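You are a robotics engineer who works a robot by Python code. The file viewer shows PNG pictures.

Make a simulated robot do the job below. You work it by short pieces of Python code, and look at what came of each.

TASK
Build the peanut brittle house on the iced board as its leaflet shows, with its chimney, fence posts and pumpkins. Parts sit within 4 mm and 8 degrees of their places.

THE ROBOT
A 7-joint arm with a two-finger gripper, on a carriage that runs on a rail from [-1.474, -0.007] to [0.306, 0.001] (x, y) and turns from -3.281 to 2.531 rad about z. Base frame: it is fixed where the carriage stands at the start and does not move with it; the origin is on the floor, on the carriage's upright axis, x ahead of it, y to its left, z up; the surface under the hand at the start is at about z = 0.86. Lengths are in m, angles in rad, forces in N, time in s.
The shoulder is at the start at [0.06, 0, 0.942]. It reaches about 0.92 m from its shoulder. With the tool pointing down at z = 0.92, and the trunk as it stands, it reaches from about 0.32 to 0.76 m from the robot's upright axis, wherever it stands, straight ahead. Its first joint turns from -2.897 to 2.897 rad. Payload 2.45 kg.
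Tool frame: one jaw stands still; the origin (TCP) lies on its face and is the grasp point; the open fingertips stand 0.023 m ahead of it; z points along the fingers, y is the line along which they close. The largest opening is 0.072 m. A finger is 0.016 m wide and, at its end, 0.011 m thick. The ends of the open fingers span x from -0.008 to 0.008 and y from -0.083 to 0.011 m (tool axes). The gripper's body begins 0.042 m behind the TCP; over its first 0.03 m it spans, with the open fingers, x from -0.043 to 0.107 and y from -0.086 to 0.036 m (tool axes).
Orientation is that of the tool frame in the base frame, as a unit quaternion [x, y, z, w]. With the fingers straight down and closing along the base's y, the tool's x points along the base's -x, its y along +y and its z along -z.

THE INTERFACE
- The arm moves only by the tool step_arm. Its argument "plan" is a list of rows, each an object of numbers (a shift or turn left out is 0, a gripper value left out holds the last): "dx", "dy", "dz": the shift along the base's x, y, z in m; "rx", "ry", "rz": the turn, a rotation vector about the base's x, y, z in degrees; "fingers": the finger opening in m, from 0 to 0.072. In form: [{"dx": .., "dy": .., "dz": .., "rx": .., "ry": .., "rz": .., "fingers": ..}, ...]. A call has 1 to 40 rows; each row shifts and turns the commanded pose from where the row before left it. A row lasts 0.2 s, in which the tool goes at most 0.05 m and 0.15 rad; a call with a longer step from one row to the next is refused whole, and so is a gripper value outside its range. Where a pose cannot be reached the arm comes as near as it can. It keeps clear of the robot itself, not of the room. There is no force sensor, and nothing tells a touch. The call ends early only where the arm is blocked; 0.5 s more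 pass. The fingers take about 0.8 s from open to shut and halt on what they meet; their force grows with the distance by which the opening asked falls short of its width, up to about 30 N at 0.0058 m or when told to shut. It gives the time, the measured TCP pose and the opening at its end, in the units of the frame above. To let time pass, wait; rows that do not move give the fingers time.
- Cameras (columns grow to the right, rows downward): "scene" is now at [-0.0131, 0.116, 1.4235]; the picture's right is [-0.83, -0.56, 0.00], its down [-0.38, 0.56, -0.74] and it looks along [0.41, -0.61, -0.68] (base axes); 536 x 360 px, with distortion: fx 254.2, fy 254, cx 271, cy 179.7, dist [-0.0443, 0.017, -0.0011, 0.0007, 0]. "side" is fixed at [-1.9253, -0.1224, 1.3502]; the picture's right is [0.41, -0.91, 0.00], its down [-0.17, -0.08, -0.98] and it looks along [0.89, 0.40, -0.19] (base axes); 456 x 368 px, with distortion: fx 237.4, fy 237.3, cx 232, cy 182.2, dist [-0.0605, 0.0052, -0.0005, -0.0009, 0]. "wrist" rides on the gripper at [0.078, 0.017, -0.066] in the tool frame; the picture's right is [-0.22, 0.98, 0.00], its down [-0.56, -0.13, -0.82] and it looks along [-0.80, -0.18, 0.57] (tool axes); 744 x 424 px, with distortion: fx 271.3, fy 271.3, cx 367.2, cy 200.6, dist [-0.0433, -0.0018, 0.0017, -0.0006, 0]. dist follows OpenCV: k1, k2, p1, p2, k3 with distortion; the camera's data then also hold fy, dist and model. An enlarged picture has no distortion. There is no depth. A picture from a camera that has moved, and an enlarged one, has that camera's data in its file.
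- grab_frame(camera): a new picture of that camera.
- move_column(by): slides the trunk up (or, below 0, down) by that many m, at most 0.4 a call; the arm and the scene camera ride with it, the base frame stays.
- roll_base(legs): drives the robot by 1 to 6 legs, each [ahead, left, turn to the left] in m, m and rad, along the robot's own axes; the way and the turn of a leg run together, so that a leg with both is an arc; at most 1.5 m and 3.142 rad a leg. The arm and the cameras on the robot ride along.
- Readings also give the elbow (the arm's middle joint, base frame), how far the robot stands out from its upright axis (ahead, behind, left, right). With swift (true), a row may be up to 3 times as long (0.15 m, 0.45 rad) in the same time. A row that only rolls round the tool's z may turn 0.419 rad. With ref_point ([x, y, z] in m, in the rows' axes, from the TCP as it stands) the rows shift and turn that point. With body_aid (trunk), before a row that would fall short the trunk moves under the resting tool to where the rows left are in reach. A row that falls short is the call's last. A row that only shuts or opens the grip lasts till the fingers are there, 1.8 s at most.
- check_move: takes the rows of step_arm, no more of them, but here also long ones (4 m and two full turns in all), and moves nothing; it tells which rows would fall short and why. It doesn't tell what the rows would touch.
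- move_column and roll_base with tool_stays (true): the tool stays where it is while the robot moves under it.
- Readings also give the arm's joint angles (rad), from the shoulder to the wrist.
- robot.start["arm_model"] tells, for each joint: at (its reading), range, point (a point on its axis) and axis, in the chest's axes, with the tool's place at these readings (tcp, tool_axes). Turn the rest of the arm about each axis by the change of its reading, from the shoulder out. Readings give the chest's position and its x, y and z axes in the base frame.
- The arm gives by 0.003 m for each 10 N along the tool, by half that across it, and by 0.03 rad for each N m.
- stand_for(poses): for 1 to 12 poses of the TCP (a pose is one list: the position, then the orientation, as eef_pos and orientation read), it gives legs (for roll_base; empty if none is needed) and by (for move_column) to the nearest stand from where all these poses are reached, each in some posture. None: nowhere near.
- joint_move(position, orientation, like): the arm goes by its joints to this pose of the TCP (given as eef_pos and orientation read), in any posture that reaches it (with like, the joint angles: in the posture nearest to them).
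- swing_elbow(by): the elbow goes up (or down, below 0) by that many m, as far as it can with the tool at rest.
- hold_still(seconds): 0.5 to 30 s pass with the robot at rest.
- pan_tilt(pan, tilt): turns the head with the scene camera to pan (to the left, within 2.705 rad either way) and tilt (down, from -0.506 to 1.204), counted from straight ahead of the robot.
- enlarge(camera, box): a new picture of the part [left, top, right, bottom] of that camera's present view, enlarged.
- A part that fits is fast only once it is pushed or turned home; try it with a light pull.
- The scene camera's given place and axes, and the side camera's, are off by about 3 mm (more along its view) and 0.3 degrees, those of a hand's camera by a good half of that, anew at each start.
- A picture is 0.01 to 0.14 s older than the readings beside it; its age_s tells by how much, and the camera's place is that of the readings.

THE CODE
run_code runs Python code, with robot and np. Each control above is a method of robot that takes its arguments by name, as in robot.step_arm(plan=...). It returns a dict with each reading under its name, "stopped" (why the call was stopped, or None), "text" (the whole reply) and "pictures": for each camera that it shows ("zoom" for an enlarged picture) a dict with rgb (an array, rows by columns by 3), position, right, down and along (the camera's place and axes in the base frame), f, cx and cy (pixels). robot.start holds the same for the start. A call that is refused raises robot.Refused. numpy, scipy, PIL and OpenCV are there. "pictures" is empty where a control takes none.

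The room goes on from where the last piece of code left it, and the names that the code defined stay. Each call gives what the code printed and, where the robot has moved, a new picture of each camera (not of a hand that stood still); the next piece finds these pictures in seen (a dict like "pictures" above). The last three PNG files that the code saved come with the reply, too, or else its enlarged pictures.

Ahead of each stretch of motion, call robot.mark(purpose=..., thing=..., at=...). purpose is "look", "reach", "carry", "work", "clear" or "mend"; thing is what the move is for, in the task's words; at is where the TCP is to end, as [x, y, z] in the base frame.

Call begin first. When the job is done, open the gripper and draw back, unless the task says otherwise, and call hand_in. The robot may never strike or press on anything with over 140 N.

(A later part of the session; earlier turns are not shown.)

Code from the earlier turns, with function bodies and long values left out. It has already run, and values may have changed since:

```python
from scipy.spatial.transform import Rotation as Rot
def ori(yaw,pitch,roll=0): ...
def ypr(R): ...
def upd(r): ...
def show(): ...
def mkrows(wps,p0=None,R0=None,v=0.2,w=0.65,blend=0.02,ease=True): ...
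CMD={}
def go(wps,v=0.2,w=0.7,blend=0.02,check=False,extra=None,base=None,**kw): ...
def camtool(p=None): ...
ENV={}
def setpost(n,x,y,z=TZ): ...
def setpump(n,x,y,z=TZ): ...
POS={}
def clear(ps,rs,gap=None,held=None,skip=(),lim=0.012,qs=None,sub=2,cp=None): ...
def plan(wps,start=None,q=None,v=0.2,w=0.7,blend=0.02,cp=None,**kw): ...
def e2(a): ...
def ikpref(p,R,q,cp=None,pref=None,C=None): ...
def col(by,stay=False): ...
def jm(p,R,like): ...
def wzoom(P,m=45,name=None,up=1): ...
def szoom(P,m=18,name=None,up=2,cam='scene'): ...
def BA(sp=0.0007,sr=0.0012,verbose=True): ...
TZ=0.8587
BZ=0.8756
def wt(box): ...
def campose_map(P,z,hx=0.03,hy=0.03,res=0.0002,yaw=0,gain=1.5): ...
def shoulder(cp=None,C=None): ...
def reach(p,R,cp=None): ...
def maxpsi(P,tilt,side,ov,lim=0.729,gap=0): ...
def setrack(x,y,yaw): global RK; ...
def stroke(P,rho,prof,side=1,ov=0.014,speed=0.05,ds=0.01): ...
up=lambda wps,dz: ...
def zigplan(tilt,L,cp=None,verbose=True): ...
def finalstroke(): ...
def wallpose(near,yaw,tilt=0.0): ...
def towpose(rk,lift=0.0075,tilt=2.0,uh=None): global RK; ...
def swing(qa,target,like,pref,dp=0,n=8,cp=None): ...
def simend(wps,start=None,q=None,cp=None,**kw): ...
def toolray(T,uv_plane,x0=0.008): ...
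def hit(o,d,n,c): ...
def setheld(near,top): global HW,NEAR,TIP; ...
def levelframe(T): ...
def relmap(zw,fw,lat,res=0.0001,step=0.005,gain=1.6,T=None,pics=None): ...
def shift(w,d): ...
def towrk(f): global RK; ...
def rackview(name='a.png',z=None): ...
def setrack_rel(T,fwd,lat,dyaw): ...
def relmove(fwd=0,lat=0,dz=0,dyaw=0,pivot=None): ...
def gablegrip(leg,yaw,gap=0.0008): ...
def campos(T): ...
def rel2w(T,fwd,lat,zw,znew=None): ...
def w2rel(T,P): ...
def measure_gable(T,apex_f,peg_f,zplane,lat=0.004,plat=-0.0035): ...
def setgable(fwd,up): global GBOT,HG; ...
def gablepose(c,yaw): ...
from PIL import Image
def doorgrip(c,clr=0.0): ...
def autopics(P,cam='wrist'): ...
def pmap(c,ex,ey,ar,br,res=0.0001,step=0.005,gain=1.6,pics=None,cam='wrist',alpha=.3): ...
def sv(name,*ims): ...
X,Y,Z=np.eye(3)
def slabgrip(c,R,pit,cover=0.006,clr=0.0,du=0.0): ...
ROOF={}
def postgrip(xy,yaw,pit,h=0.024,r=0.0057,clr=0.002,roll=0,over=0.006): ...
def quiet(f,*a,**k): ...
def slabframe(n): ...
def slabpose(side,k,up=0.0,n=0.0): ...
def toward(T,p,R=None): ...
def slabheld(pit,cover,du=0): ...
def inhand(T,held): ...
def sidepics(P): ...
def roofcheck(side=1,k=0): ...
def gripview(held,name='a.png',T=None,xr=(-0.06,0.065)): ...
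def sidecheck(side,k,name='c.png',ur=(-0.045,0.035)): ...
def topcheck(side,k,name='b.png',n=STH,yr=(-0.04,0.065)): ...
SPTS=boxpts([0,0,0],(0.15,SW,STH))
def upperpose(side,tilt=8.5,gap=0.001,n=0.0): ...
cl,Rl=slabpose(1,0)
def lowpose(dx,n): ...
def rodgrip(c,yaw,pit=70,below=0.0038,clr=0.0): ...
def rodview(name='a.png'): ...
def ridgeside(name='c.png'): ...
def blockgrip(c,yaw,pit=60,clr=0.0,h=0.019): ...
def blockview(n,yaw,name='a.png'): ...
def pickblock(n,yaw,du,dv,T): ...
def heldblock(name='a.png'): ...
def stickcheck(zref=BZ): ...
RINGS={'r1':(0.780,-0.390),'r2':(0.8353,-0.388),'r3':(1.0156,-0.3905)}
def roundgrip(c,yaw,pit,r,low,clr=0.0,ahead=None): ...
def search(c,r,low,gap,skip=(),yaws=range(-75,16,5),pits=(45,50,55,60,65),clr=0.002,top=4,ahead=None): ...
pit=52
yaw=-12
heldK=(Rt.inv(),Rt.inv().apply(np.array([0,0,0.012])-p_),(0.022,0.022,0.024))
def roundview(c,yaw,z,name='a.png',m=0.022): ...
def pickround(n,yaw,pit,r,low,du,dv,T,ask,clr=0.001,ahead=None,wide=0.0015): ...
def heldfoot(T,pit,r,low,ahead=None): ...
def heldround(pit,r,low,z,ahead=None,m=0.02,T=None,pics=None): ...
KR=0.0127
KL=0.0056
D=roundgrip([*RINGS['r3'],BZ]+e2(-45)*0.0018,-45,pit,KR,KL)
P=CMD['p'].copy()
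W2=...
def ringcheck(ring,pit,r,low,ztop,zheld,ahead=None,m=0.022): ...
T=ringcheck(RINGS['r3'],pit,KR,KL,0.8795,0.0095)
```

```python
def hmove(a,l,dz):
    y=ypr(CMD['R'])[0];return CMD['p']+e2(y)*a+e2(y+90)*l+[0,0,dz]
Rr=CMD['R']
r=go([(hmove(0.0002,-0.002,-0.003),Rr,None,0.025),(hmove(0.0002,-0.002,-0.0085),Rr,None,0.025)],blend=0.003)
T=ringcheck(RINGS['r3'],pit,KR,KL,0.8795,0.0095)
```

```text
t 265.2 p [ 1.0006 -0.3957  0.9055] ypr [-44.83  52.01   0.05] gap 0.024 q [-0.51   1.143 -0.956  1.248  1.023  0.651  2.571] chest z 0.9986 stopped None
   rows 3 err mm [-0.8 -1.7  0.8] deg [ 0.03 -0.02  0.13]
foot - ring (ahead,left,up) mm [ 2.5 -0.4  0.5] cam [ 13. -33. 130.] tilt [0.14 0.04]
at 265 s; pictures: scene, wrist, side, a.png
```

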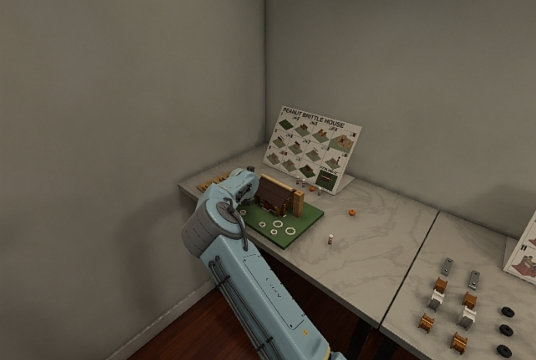

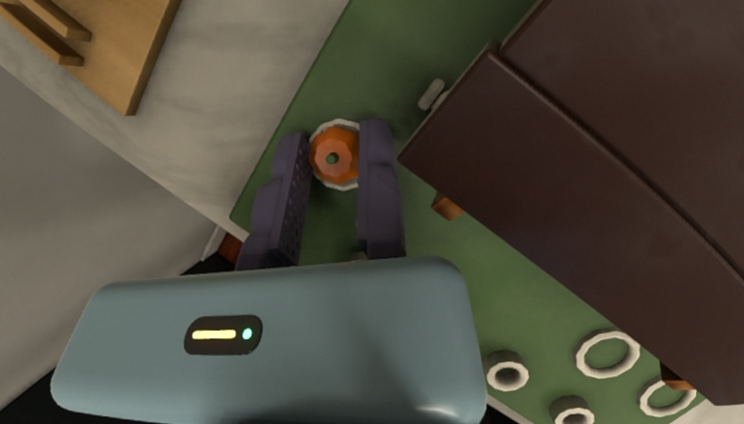

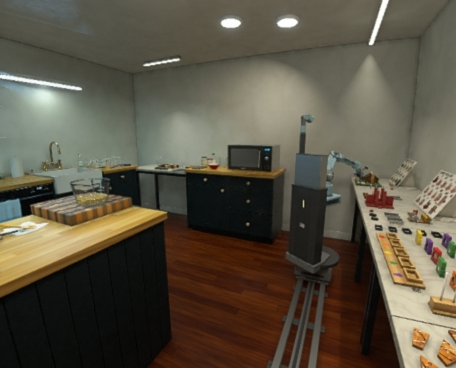

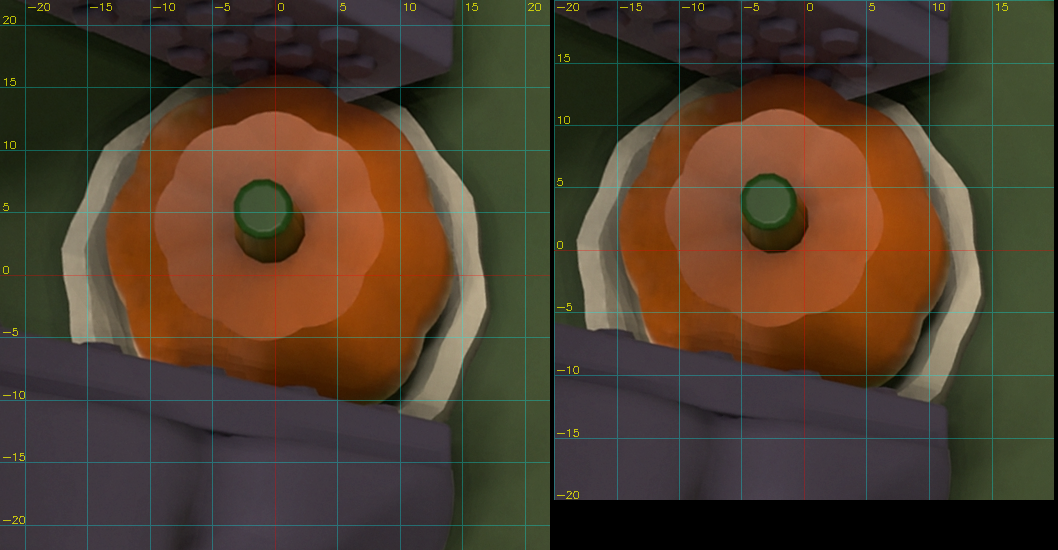

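```python
robot.mark(purpose='clear',thing='pumpkin',at=[float(x) for x in hmove(-0.02,0.002,0.04)])
upd(robot.step_arm(plan=[{'fingers':0.0325}]))
sv('a.png',heldround(pit,KR,KL,0.0095))
setpump('k1',*RINGS['r3'],BZ)
pit=57;yaw=-48
G=roundgrip(POS['kP'],yaw,pit,KR,KL,clr=0.002);hov=(G[0]+[0,0,0.04],G[1])
W=[(hmove(-0.001,-0.0015,0.002),CMD['R'],None,0.03),(hmove(-0.014,-0.001,0.022),CMD['R'],None,0.08),(hmove(-0.024,0.004,0.07),CMD['R'],None),(np.array([0.97,-0.42,1.035]),ori(-45,54),None),(np.array([0.91,-0.55,1.035]),ori(-46,56),None),(hov[0]+[0.002,0.01,0.045],hov[1],None),hov+(None,0.1)]
e,qe=plan(W,blend=0.01,gap=0.0325,lim=0.025,v=0.2)
print([round(reach(w[0],w[1]),3) for w in W]);print(simend(W,blend=0.01).round(2))
plan([G+(None,0.05)],start=e,q=qe,gap=0.0325,blend=0.005,lim=0.025)
```

```text
16 rows
   clearances mm: {'ffix/k1': (np.float64(1.0), 0), 'ffix/rings': (np.float64(3.3), 0), 'fmov/rings': (np.float64(4.0), 0), 'ffix/roof10': (np.float64(5.2), 3), 'ffix/board': (np.float64(6.2), 0), 'fmov/board': (np.float64(6.2), 0), 'fmov/k1': (np.float64(7.3), 1), 'ffix/gableF': (np.float64(10.6), 2), 'body/roof10': (np.float64(13.8), 0), 'motor/roof10': (np.float64(13.8), 0), 'ffix/icing': (np.float64(15.3), 0), 'ffix/wallF': (np.float64(17.7), 1), 'fmov/pB': (np.float64(18.6), 16), 'body/gableF': (np.float64(19.4), 0), 'motor/gableF': (np.float64(20.4), 0), 'ffix/table': (np.float64(23.0), 0), 'fmov/table': (np.float64(23.0), 0), 'ffix/leaflet': (np.float64(24.0), 16), 'ffix/kP': (np.float64(24.2), 16)} | ik err 0.0 min q4 0.57 q6 0.65 q end [ 0.17  1.31 -0.94  0.57  0.81  1.1   2.45]
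[np.float64(0.637), np.float64(0.627), np.float64(0.627), np.float64(0.653), np.float64(0.687), np.float64(0.722), np.float64(0.722)]
[[-0.51  1.15 -0.96  1.25  1.02  0.65  2.57]
 [-0.52  1.14 -0.96  1.26  1.02  0.65  2.57]
 [-0.53  1.11 -0.96  1.29  1.02  0.65  2.56]
 [-0.56  1.08 -0.99  1.31  0.99  0.67  2.57]
 [-0.58  1.03 -1.03  1.31  0.92  0.74  2.59]
 [-0.53  1.01 -1.06  1.25  0.84  0.84  2.58]
 [-0.47  0.99 -1.06  1.17  0.78  0.94  2.56]
 [-0.38  0.99 -1.04  1.12  0.77  0.98  2.52]
 [-0.3   1.01 -1.02  1.07  0.76  1.01  2.48]
 [-0.2   1.03 -1.    0.99  0.75  1.06  2.45]
 [-0.12  1.06 -0.99  0.91  0.75  1.1   2.43]
 [-0.03  1.11 -0.97  0.83  0.77  1.11  2.42]
 [ 0.06  1.18 -0.96  0.72  0.77  1.13  2.42]
 [ 0.14  1.24 -0.96  0.59  0.77  1.16  2.45]
 [ 0.15  1.27 -0.95  0.58  0.79  1.14  2.45]
 [ 0.16  1.3  -0.94  0.57  0.8   1.11  2.45]
 [ 0.17  1.31 -0.94  0.57  0.81  1.1   2.45]]
5 rows
   clearances mm: {'ffix/kP': (np.float64(3.0), 4), 'ffix/table': (np.float64(3.9), 5), 'fmov/table': (np.float64(3.9), 5), 'ffix/leaflet': (np.float64(4.3), 5), 'ffix/pC': (np.float64(5.8), 5), 'fmov/kP': (np.float64(6.1), 4), 'fmov/pB': (np.float64(9.0), 4), 'motor/pC': (np.float64(16.5), 5), 'body/pC': (np.float64(16.6), 5), 'cam/leaflet': (np.float64(20.6), 5)} | ik err 0.0 min q4 0.57 q6 1.02 q end [ 0.15  1.34 -0.91  0.62  0.85  1.02  2.43]
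at 266 s; pictures: scene, wrist, side, a.png
```

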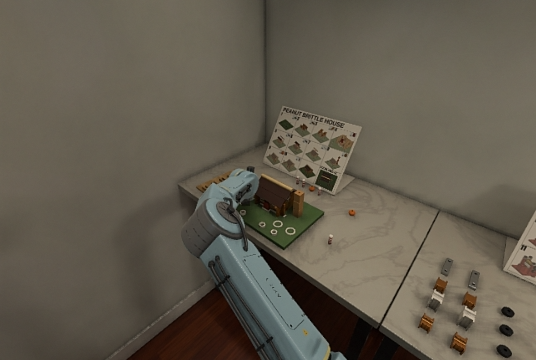

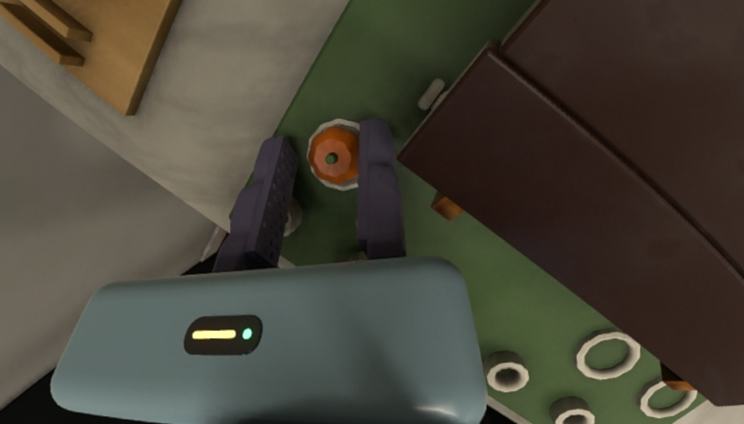

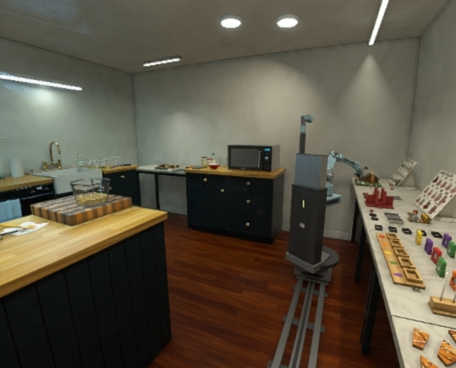

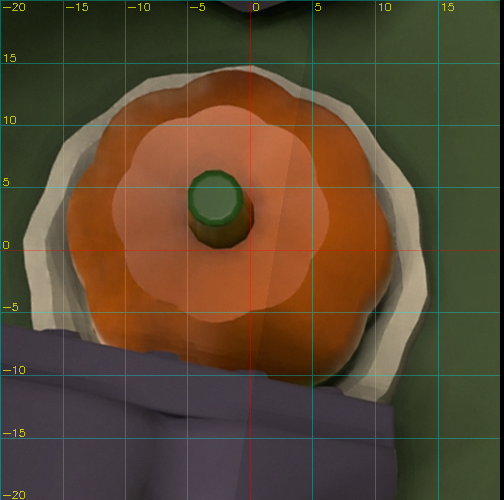

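```python
ENV['roof10']=ROOF['roof10']=Rl.apply(SPTS)+cl+[0.0018,-0.0005,0]
W=[(hmove(-0.001,-0.001,0.002),CMD['R'],None,0.03),(hmove(-0.016,0.0,0.014),CMD['R'],None,0.07),(hmove(-0.028,0.014,0.032),CMD['R'],None,0.12),(hmove(-0.028,0.014,0.085),CMD['R'],None),(np.array([0.965,-0.425,1.035]),ori(-45,54),None),(np.array([0.91,-0.55,1.035]),ori(-46,56),None),(hov[0]+[0.002,0.01,0.045],hov[1],None),hov+(None,0.1)]
e,qe=plan(W,blend=0.008,gap=0.0325,lim=0.02,v=0.2)
```

```text
17 rows
   clearances mm: {'ffix/k1': (np.float64(1.0), 0), 'ffix/rings': (np.float64(3.3), 0), 'fmov/rings': (np.float64(4.0), 0), 'ffix/board': (np.float64(6.2), 0), 'fmov/board': (np.float64(6.2), 0), 'fmov/k1': (np.float64(7.7), 1), 'ffix/gableF': (np.float64(11.2), 1), 'ffix/roof10': (np.float64(11.6), 1), 'body/roof10': (np.float64(14.1), 0), 'motor/roof10': (np.float64(14.1), 0), 'ffix/icing': (np.float64(15.3), 0), 'ffix/wallF': (np.float64(17.9), 1), 'fmov/pB': (np.float64(18.6), 17), 'body/gableF': (np.float64(19.4), 0)} | ik err 0.0 min q4 0.57 q6 0.64 q end [ 0.17  1.3  -0.93  0.57  0.81  1.1   2.45]
at 266 s; pictures: none, as the robot has not moved
```

```python
robot.mark(purpose='reach',thing='pumpkin',at=[float(x) for x in G[0]])
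r=go(W,blend=0.008,v=0.2)
T=camtool();print(T[0]-hov[0],ypr(T[1]))
roundview(POS['kP'],yaw,0.0095)
wp=autopics(np.array([[0.80,-0.62,TZ],[0.98,-0.62,TZ],[0.98,-0.71,TZ],[0.80,-0.71,TZ],[0.82,-0.65,TZ+.04],[0.96,-0.66,TZ+.04]]))
sv('b.png',pmap([0.88,-0.663,TZ],X,Y,(-0.065,0.09),(-0.045,0.03),res=0.00015,gain=1.3,pics=wp))
sv('c.png',*[pmap(POS[n]+[0,0,0.038],X,Y,(-0.012,0.012),(-0.012,0.012),res=0.0001,gain=1.2,pics=wp) for n in ('pC','pB','pA')])
```

```text
t 269.6 p [ 0.864  -0.67    0.9266] ypr [-48.2   57.01  -0.05] gap 0.0321 q [ 0.178  1.304 -0.909  0.55   0.771  1.101  2.471] chest z 0.9985 stopped None
   rows 17 err mm [ 1.5 -2.2  0.4] deg [-0.01  0.03 -0.16]
[ 0.0009 -0.0019 -0.0002] [-47.9109  57.0803   0.1048]
cam rel [ 0.0233 -0.0348  0.1586]
at 270 s; pictures: scene, wrist, side, a.png, b.png, c.png
```

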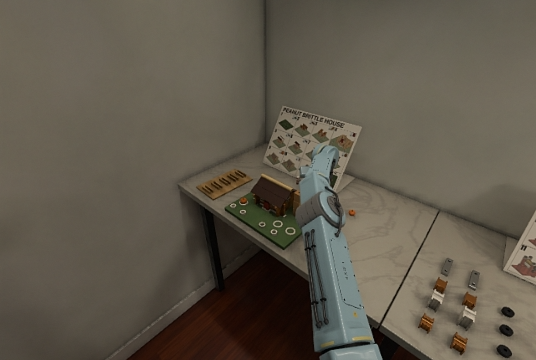

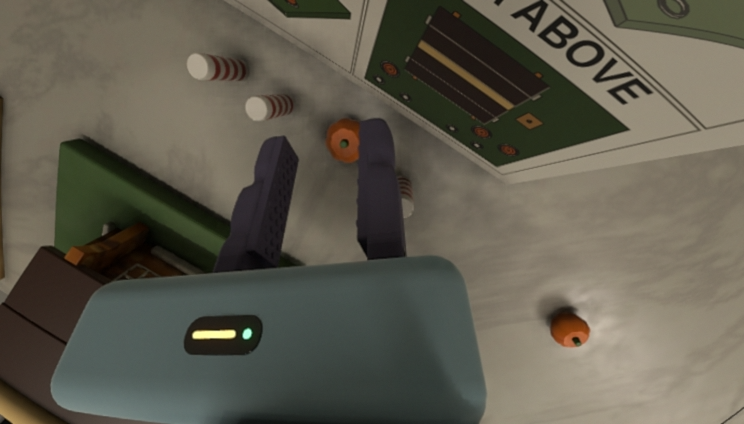

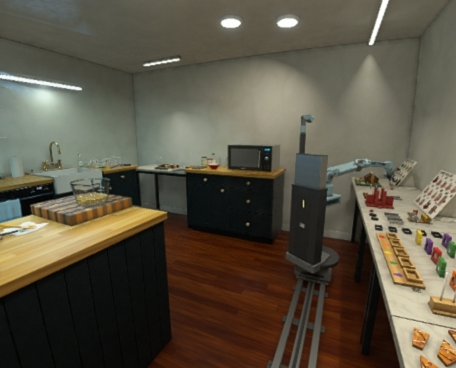

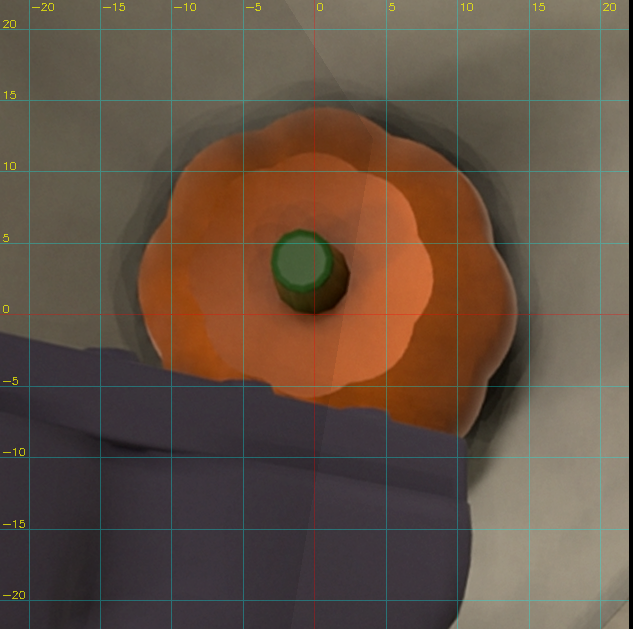

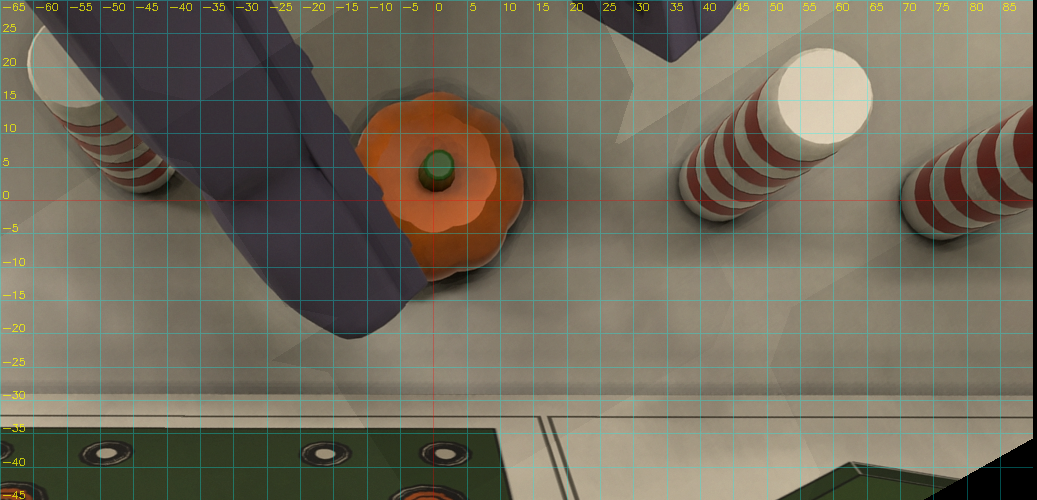

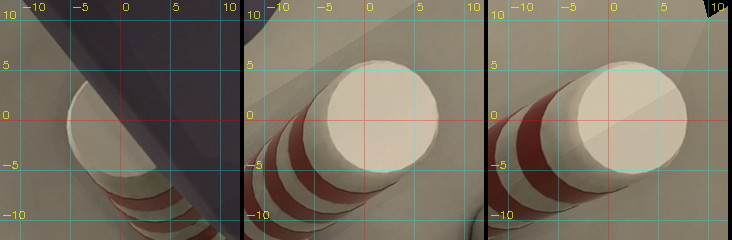

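```python
setpost('pC',0.8351,-0.6554);setpost('pB',0.9226,-0.6598);setpost('pA',0.956,-0.6626)
Tg=pickround('kP',yaw,pit,KR,KL,0.0009,0.0011,T,0.0215,clr=0.0012,wide=0.001,ahead=-0.002);ENV.pop('kP')
sv('a.png',heldround(pit,KR,KL,0.0095,ahead=-0.002))
p_,Rt=roundgrip(np.zeros(3),0,pit,KR,KL,0,-0.002);heldK=(Rt.inv(),Rt.inv().apply(np.array([0,0,0.012])-p_),(0.022,0.022,0.024))
D=roundgrip([*RINGS['r2'],BZ],-35,pit,KR,KL,0,-0.002)
P=CMD['p'].copy()
W2=[(P+[0.002,0.004,0.03],CMD['R'],None,0.08),(P+[0.0,0.012,0.065],CMD['R'],None),(np.array([0.83,-0.58,1.035]),ori(-42,pit),None),(np.array([0.80,-0.42,1.035]),ori(-35,pit),None),(D[0]+[-0.01,0.02,0.07],D[1],None),(D[0]+[-0.002,0.005,0.024],D[1],None,0.12),(D[0]+[0,0.001,0.009],D[1],None,0.05)]
e,qe=plan(W2,gap=0.024,held=heldK,lim=0.025,blend=0.012)
print([round(reach(w[0],w[1]),3) for w in W2])
```

```text
t 271.5 p [ 0.8632 -0.6651  0.8867] ypr [-48.    57.09   0.11] gap 0.0245 q [ 0.148  1.319 -0.864  0.654  0.824  0.991  2.433] chest z 0.9985 stopped None
   rows 6 err mm [ 0.3 -0.6  0.2] deg [ 0.1   0.01 -0.09]
at grip [-0.0013  0.0023  0.0005] [-47.99  57.13   0.15]
18 rows
   clearances mm: {'held/table': (np.float64(-1.5), 0), 'ffix/pC': (np.float64(4.1), 0), 'ffix/table': (np.float64(4.1), 0), 'fmov/table': (np.float64(4.1), 0), 'held/rings': (np.float64(4.9), 18), 'ffix/leaflet': (np.float64(6.8), 0), 'held/board': (np.float64(9.0), 18), 'ffix/rings': (np.float64(10.8), 18), 'fmov/rings': (np.float64(10.9), 18), 'held/leaflet': (np.float64(12.2), 0), 'fmov/pB': (np.float64(14.0), 2), 'ffix/board': (np.float64(14.6), 18), 'fmov/board': (np.float64(14.6), 18), 'held/roof10': (np.float64(17.8), 15), 'body/pC': (np.float64(18.0), 0), 'motor/pC': (np.float64(18.0), 0), 'ffix/roof10': (np.float64(19.4), 15), 'held/pC':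 (np.float64(22.0), 0), 'held/pB': (np.float64(22.6), 2), 'ffix/wallF': (np.float64(22.8), 18), 'cam/leaflet': (np.float64(23.6), 0), 'ffix/icing': (np.float64(23.7), 18), 'body/roof-10': (np.float64(24.1), 0), 'held/gableN': (np.float64(24.7), 16)} | ik err 0.0 min q4 0.65 q6 0.42 q end [-0.28  0.71 -0.58  1.87  1.39  0.42  1.66]
[np.float64(0.717), np.float64(0.714), np.float64(0.658), np.float64(0.53), np.float64(0.492), np.float64(0.497), np.float64(0.499)]
at 272 s; pictures: scene, wrist, side, a.png
```

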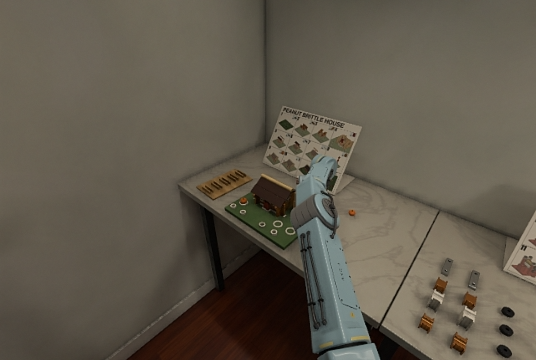

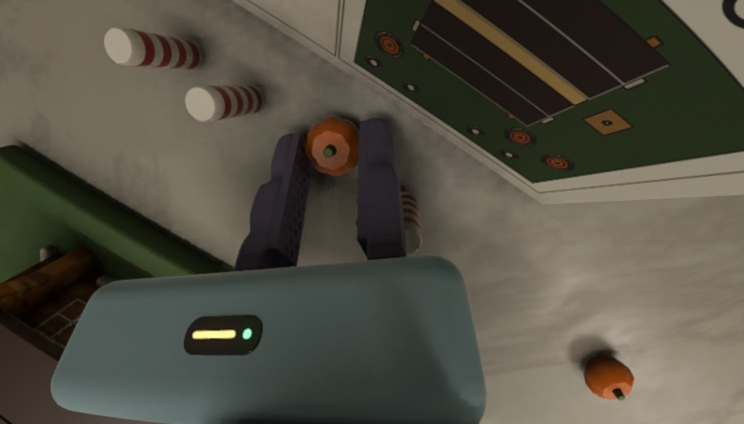

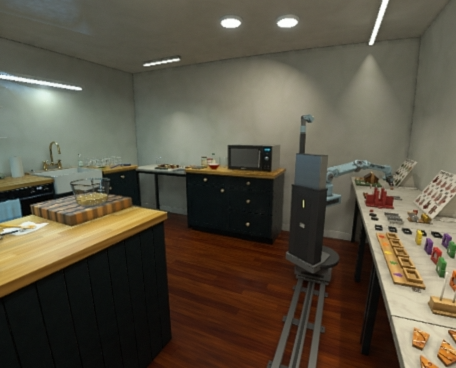

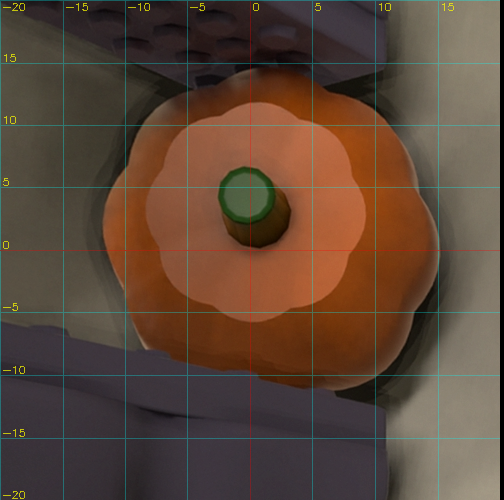

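```python
sh=-e2(-35)*0.0017-e2(55)*0.0003
W2=W2[:4]+[(w[0]+sh,)+w[1:] for w in W2[4:]]
robot.mark(purpose='carry',thing='pumpkin',at=[float(x) for x in D[0]+sh])
r=go(W2,blend=0.012)
T=ringcheck(RINGS['r2'],pit,KR,KL,0.8795,0.0095,ahead=-0.002)
```

```text
t 275.4 p [ 0.8208 -0.3936  0.9135] ypr [-35.28  56.85   0.19] gap 0.0245 q [-0.326  0.726 -0.658  1.88   1.412  0.476  1.639] chest z 0.9981 stopped None
   rows 18 err mm [ 0.8 -1.4 -0.3] deg [ 0.   -0.18 -0.44]
foot - ring (ahead,left,up) mm [-1.9  1.2  8.6] cam [ 18. -32. 137.] tilt [ 0.16 -0.19]
at 275 s; pictures: scene, wrist, side, a.png
```

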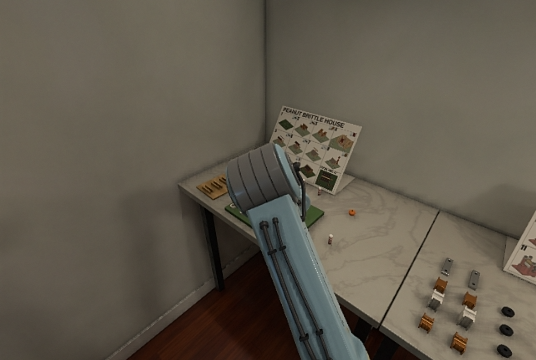

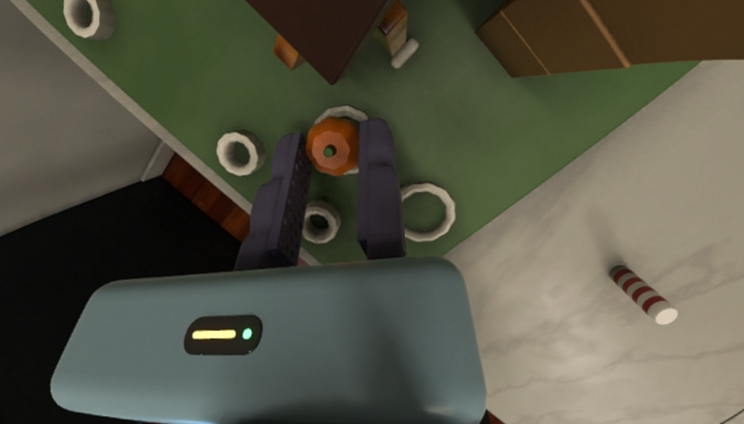

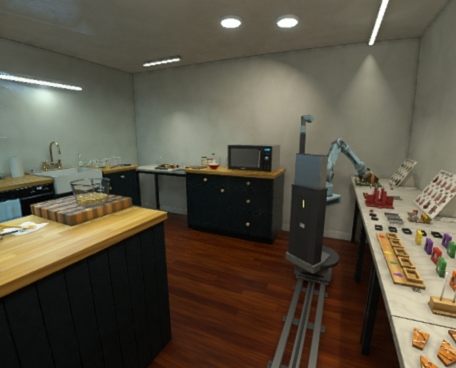

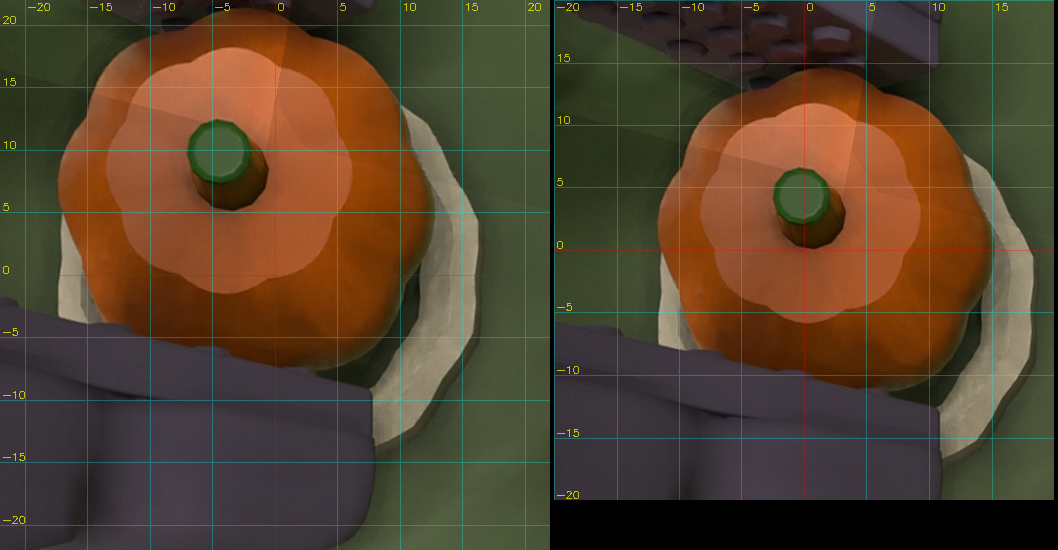

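```python
Rr=CMD['R']
r=go([(hmove(-0.0003,-0.0012,-0.003),Rr,None,0.025),(hmove(-0.0003,-0.0012,-0.0088),Rr,None,0.025)],blend=0.003)
T=ringcheck(RINGS['r2'],pit,KR,KL,0.8795,0.0095,ahead=-0.002)
```

```text
t 276.4 p [ 0.8195 -0.3935  0.9056] ypr [-34.97  56.77   0.38] gap 0.0245 q [-0.314  0.738 -0.644  1.883  1.459  0.471  1.592] chest z 0.9981 stopped None
   rows 3 err mm [ 0.4 -0.5  0.6] deg [ 0.04 -0.31 -0.29]
foot - ring (ahead,left,up) mm [-2.1 -1.   0.1] cam [ 18. -34. 128.] tilt [ 0.1  -0.15]
at 276 s; pictures: scene, wrist, side, a.png
```

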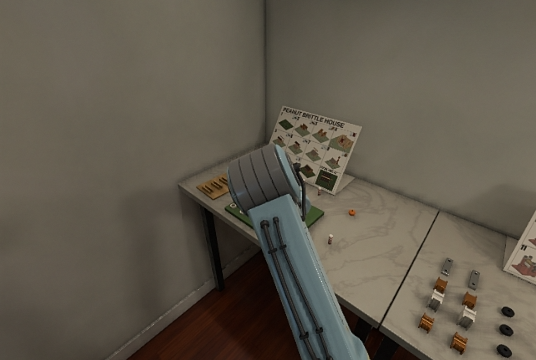

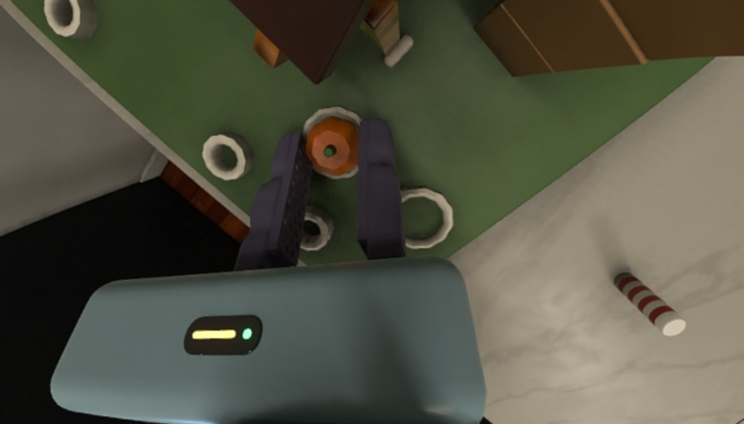

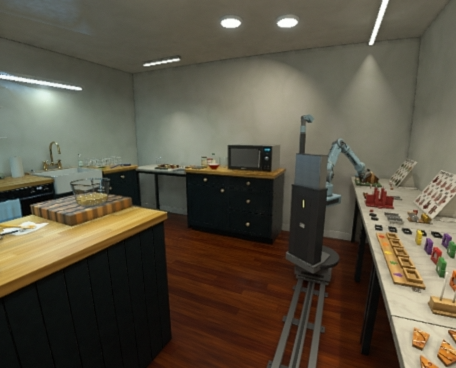

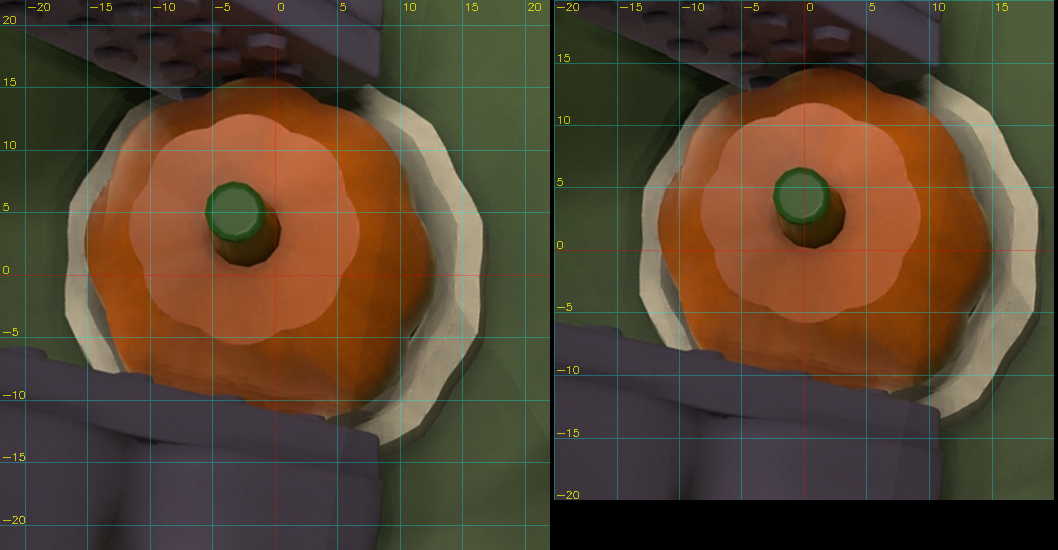

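```python
setpump('kP',*RINGS['r2'],BZ)
yaw=-15
G=roundgrip(POS['k2'],yaw,pit,KR,KL,clr=0.004);hov=(G[0]+[0,0,0.028],G[1])
W=[(hmove(-0.001,-0.0015,0.002),CMD['R'],None,0.03),(hmove(-0.016,-0.002,0.022),CMD['R'],None,0.08),(np.array([0.745,-0.41,0.965]),ori(-28,pit),0.036),(hov[0]+[0.01,0.03,0.035],hov[1],None),hov+(None,0.1)]
e,qe=plan(W,blend=0.01,gap=0.034,lim=0.025,v=0.22)
robot.mark(purpose='clear',thing='pumpkin',at=[float(x) for x in W[1][0]])
upd(robot.step_arm(plan=[{'fingers':0.0325}]))
sv('b.png',heldround(pit,KR,KL,0.0095,ahead=-0.002))
```

```text
13 rows
   clearances mm: {'ffix/kP': (np.float64(1.4), 0), 'ffix/rings': (np.float64(1.8), 0), 'fmov/rings': (np.float64(5.5), 0), 'fmov/board': (np.float64(5.9), 0), 'ffix/board': (np.float64(6.0), 0), 'fmov/kP': (np.float64(7.6), 1), 'ffix/k2': (np.float64(16.7), 12), 'fmov/k2': (np.float64(17.6), 13), 'ffix/icing': (np.float64(20.0), 0), 'cam/ch3': (np.float64(21.9), 0), 'ffix/table': (np.float64(22.7), 0), 'fmov/table': (np.float64(22.7), 0), 'ffix/wallF': (np.float64(24.5), 0)} | ik err 0.0 min q4 1.28 q6 0.47 q end [ 0.4   0.97 -0.56  1.28  0.89  1.17  1.15]
at 277 s; pictures: scene, wrist, side, b.png
```

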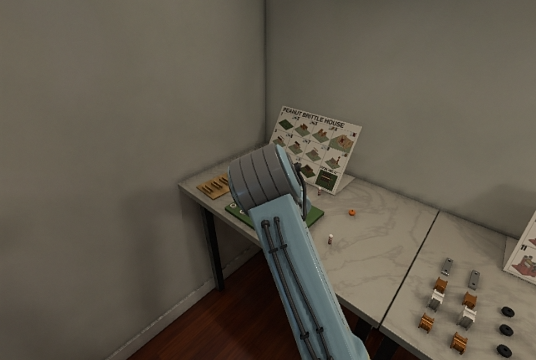

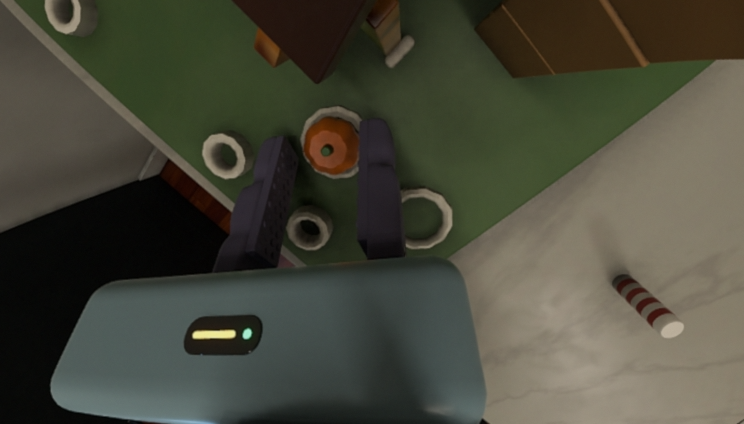

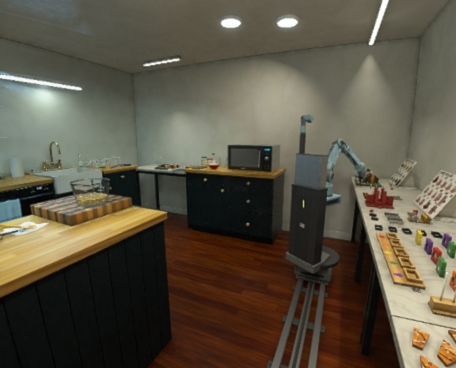

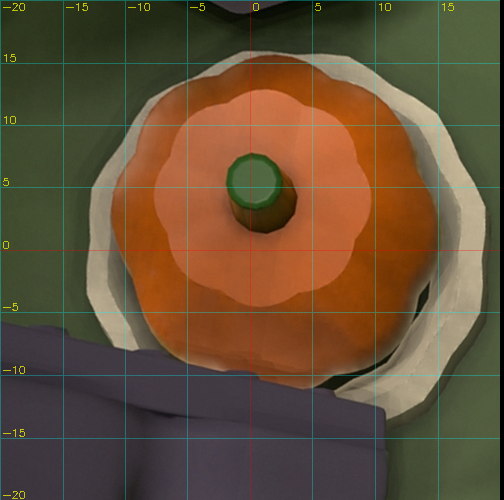

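```python
robot.mark(purpose='reach',thing='pumpkin',at=[float(x) for x in G[0]])
r=go(W,blend=0.01,v=0.22)
T=camtool();print(T[0]-hov[0],ypr(T[1]))
roundview(POS['k2'],yaw,0.0095)
szoom(np.array([[0.89,-0.42,0.90]]),34,'b.png')
```

```text
t 280.1 p [ 0.6627 -0.6493  0.9147] ypr [-14.91  57.1    0.31] gap 0.0365 q [ 0.407  0.967 -0.552  1.269  0.876  1.164  1.166] chest z 0.9981 stopped None
   rows 13 err mm [ 0.1 -1.9  0.5] deg [ 0.19  0.05 -0.16]
[ 0.0007 -0.0005 -0.0014] [-14.6676  57.2777   0.4534]
cam rel [ 0.0224 -0.0369  0.1453]
at 280 s; pictures: scene, wrist, side, a.png, b.png
```

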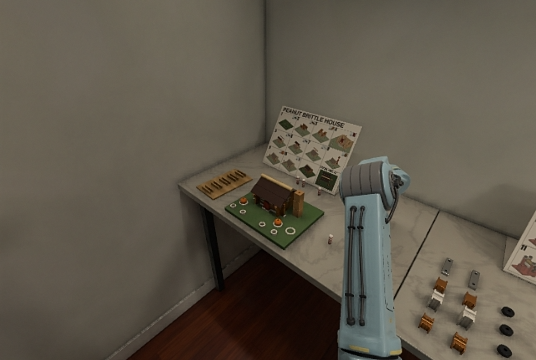

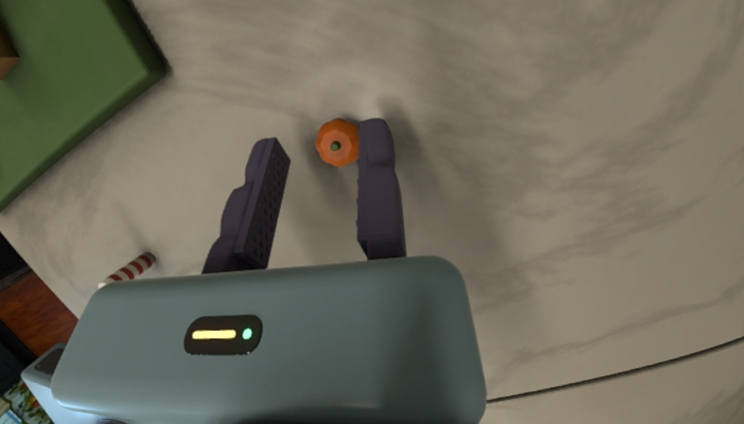

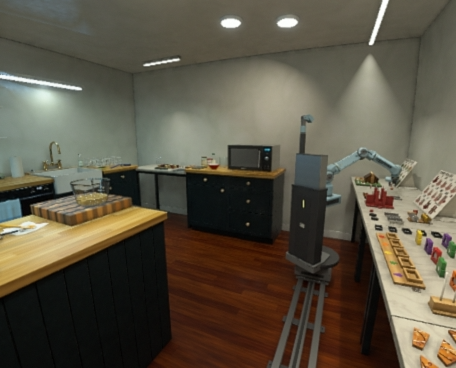

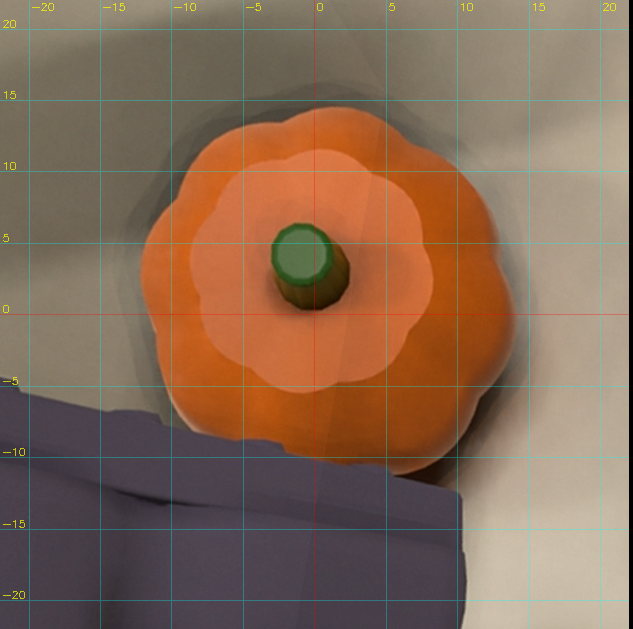

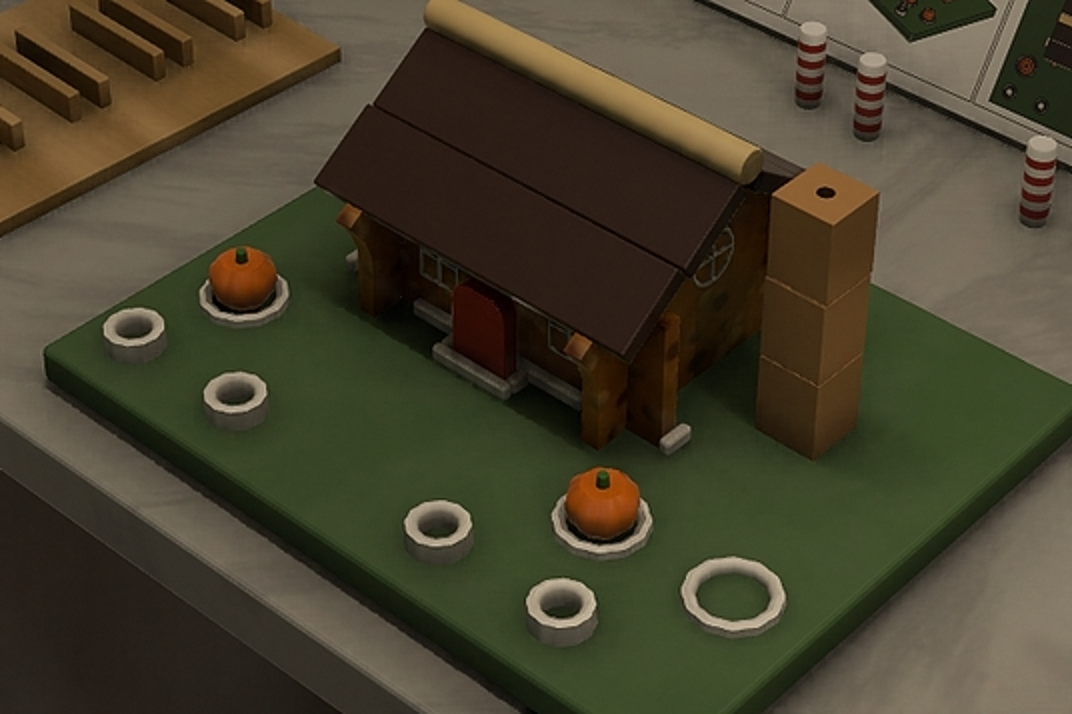

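```python
import inspect
print(yaw,pit,KR,KL)
print(POS); print(RINGS); print(list(ENV.keys()))
show()
```

```text
-15 57 0.0127 0.0056
{'pA': array([ 0.956 , -0.6626,  0.857 ]), 'pB': array([ 0.9226, -0.6598,  0.857 ]), 'pC': array([ 0.8351, -0.6554,  0.857 ]), 'pD': array([ 0.6573, -0.4475,  0.857 ]), 'kP': array([ 0.8353, -0.388 ,  0.8756]), 'k1': array([ 1.0156, -0.3905,  0.8756]), 'k2': array([ 0.6735, -0.633 ,  0.857 ])}
{'r1': (0.78, -0.39), 'r2': (0.8353, -0.388), 'r3': (1.0156, -0.3905)}
['rack', 'board', 'icing', 'rings', 'stick', 'pA', 'pB', 'pC', 'pD', 'k2', 'leaflet', 'wallB', 'wallF', 'gableN', 'gableF', 'door', 'roof10', 'roof-10', 'roof-11', 'roof11', 'ridgeP', 'ch1', 'ch2', 'ch3', 'k1', 'kP']
t 280.1 p [ 0.6627 -0.6493  0.9147] ypr [-14.91  57.1    0.31] gap 0.0365 q [ 0.407  0.967 -0.552  1.269  0.876  1.164  1.166] chest z 0.9981 stopped None
at 280 s; pictures: none, as the robot has not moved
```

```python
print(TZ,BZ)
roundview(POS['k2']+e2(yaw)*0.0009+e2(yaw+90)*0.0013,yaw,0.0095)
f=robot.grab_frame(camera='wrist')['pictures']['wrist'];Image.fromarray(f['rgb']).save('b.png')
f=robot.grab_frame(camera='scene')['pictures']['scene'];Image.fromarray(f['rgb']).resize((1072,720)).save('c.png')
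print(heldK if np.size(heldK)<50 else np.shape(heldK))
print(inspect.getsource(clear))
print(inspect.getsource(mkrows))
```

```text
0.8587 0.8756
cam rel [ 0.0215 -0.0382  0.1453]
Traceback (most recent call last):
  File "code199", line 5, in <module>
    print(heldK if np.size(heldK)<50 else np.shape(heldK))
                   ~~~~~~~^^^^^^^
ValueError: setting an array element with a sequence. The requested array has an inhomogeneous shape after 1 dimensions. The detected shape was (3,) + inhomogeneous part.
at 280 s; pictures: a.png, b.png, c.png
```

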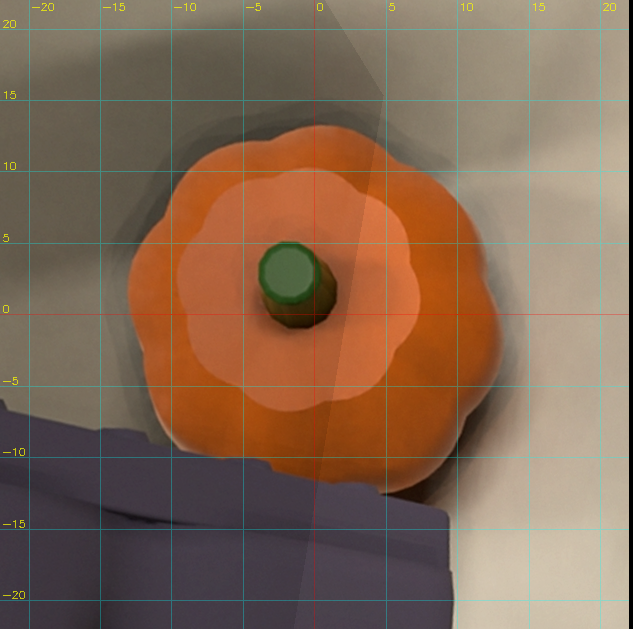

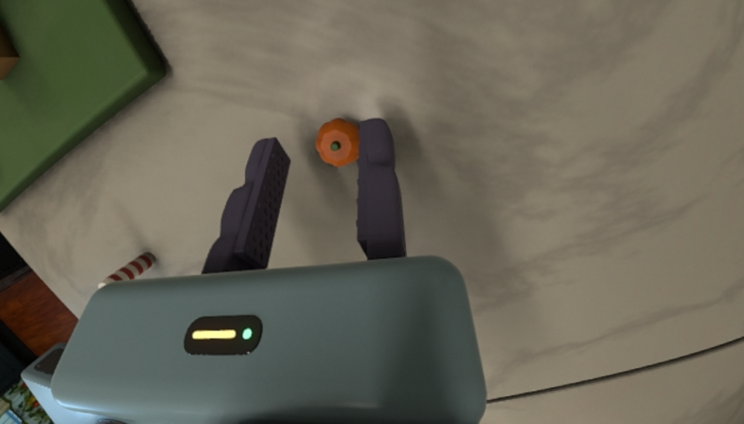

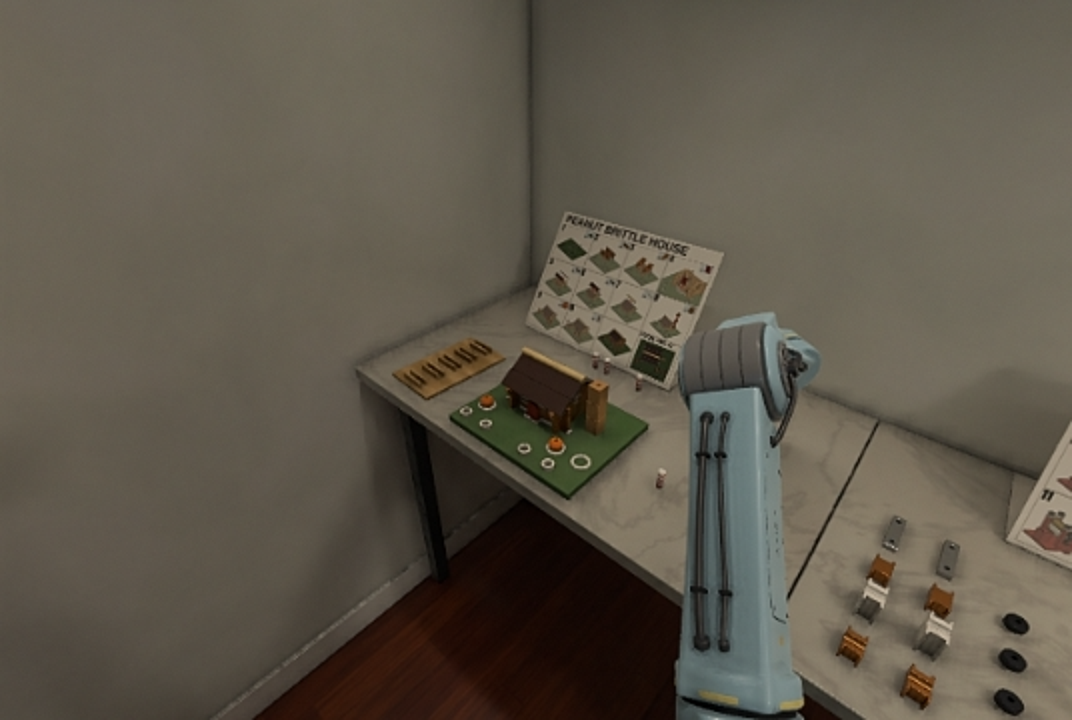

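```python
print(heldK)
KL2=0.0060
G=roundgrip(POS['k2']+e2(yaw)*0.0009+e2(yaw+90)*0.0013,yaw,pit,KR,KL2,0.001)
print(G[0],reach(*G))
rc=np.array([*RINGS['r1'],BZ])
for y2 in(-15,-22,-30):
    H=roundgrip(rc+[0,0,0.009],y2,pit,KR,KL2,0)
    print(y2,H[0],reach(*H))
    wps=[(G[0]+[0,0,0.03],G[1],None,0.1),(np.array([0.69,-0.56,0.958]),G[1],None),(np.array([0.735,-0.43,0.958]),H[1],None),(H[0]+[0,0,0.022],H[1],None),(H[0],H[1],None,0.08)]
    plan(wps,start=G,gap=0.025,held=heldK,skip=('k2','rings'),lim=0.025)
    print(simend(wps,start=G)[[0,-1]].round(2))
```

```text
(Rotation.from_matrix(array([[ 0.8387,  0.    ,  0.5446],
                            [ 0.    , -1.    ,  0.    ],
                            [ 0.5446,  0.    , -0.8387]])), array([-0.0028, -0.0127,  0.0187]), (0.022, 0.022, 0.024))
[ 0.6646 -0.6434  0.8866] 0.6279087256304166
-15 [ 0.7701 -0.4005  0.9142] 0.47625749996293776
14 rows
   clearances mm: {'held/table': (np.float64(-1.3), 0), 'ffix/table': (np.float64(4.3), 0), 'fmov/table': (np.float64(4.3), 0), 'held/board': (np.float64(9.4), 14), 'fmov/board': (np.float64(15.0), 14), 'ffix/board': (np.float64(15.0), 14)} | ik err 0.0 min q4 1.31 q6 0.66 q end [-0.08  0.65 -0.5   1.96  1.34  0.66  1.11]
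[[ 0.41  0.99 -0.53  1.31  0.94  1.11  1.12]
 [-0.08  0.65 -0.5   1.96  1.34  0.66  1.11]]
-22 [ 0.7689 -0.3992  0.9142] 0.46890316869896864
14 rows
   clearances mm: {'held/table': (np.float64(-1.3), 0), 'ffix/table': (np.float64(4.3), 0), 'fmov/table': (np.float64(4.3), 0), 'held/board': (np.float64(9.4), 14), 'ffix/board': (np.float64(15.0), 14), 'fmov/board': (np.float64(15.0), 14)} | ik err 0.0 min q4 1.31 q6 0.59 q end [-0.13  0.64 -0.54  1.98  1.43  0.59  1.19]
[[ 0.41  0.99 -0.53  1.31  0.94  1.11  1.12]
 [-0.13  0.64 -0.54  1.98  1.43  0.59  1.19]]
-30 [ 0.7677 -0.3976  0.9142] 0.46248839842695166
14 rows
   clearances mm: {'held/table': (np.float64(-1.3), 0), 'ffix/table': (np.float64(4.3), 0), 'fmov/table': (np.float64(4.3), 0), 'held/board': (np.float64(9.4), 14), 'fmov/board': (np.float64(15.0), 14), 'ffix/board': (np.float64(15.1), 14), 'fmov/kP': (np.float64(24.0), 14)} | ik err 0.0 min q4 1.31 q6 0.52 q end [-0.2   0.64 -0.58  2.01  1.52  0.52  1.29]
[[ 0.41  0.99 -0.53  1.31  0.94  1.11  1.12]
 [-0.2   0.64 -0.58  2.01  1.52  0.52  1.29]]
at 280 s; pictures: none, as the robot has not moved
```

```python
T=camtool();KL=0.0060
Tg=pickround('k2',yaw,pit,KR,KL,0.0009,0.0013,T,0.0215)
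sv('a.png',heldround(pit,KR,KL,0.0095))
```

```text
t 281.9 p [ 0.6644 -0.6449  0.8882] ypr [-14.91  57.1    0.31] gap 0.0239 q [ 0.408  0.991 -0.529  1.302  0.927  1.115  1.131] chest z 0.9981 stopped None
   rows 5 err mm [ 0.5 -2.   0.2] deg [ 0.19  0.05 -0.16]
at grip [-0.0011 -0.0003  0.0003] [-14.69  57.29   0.37]
at 282 s; pictures: scene, wrist, side, a.png
```

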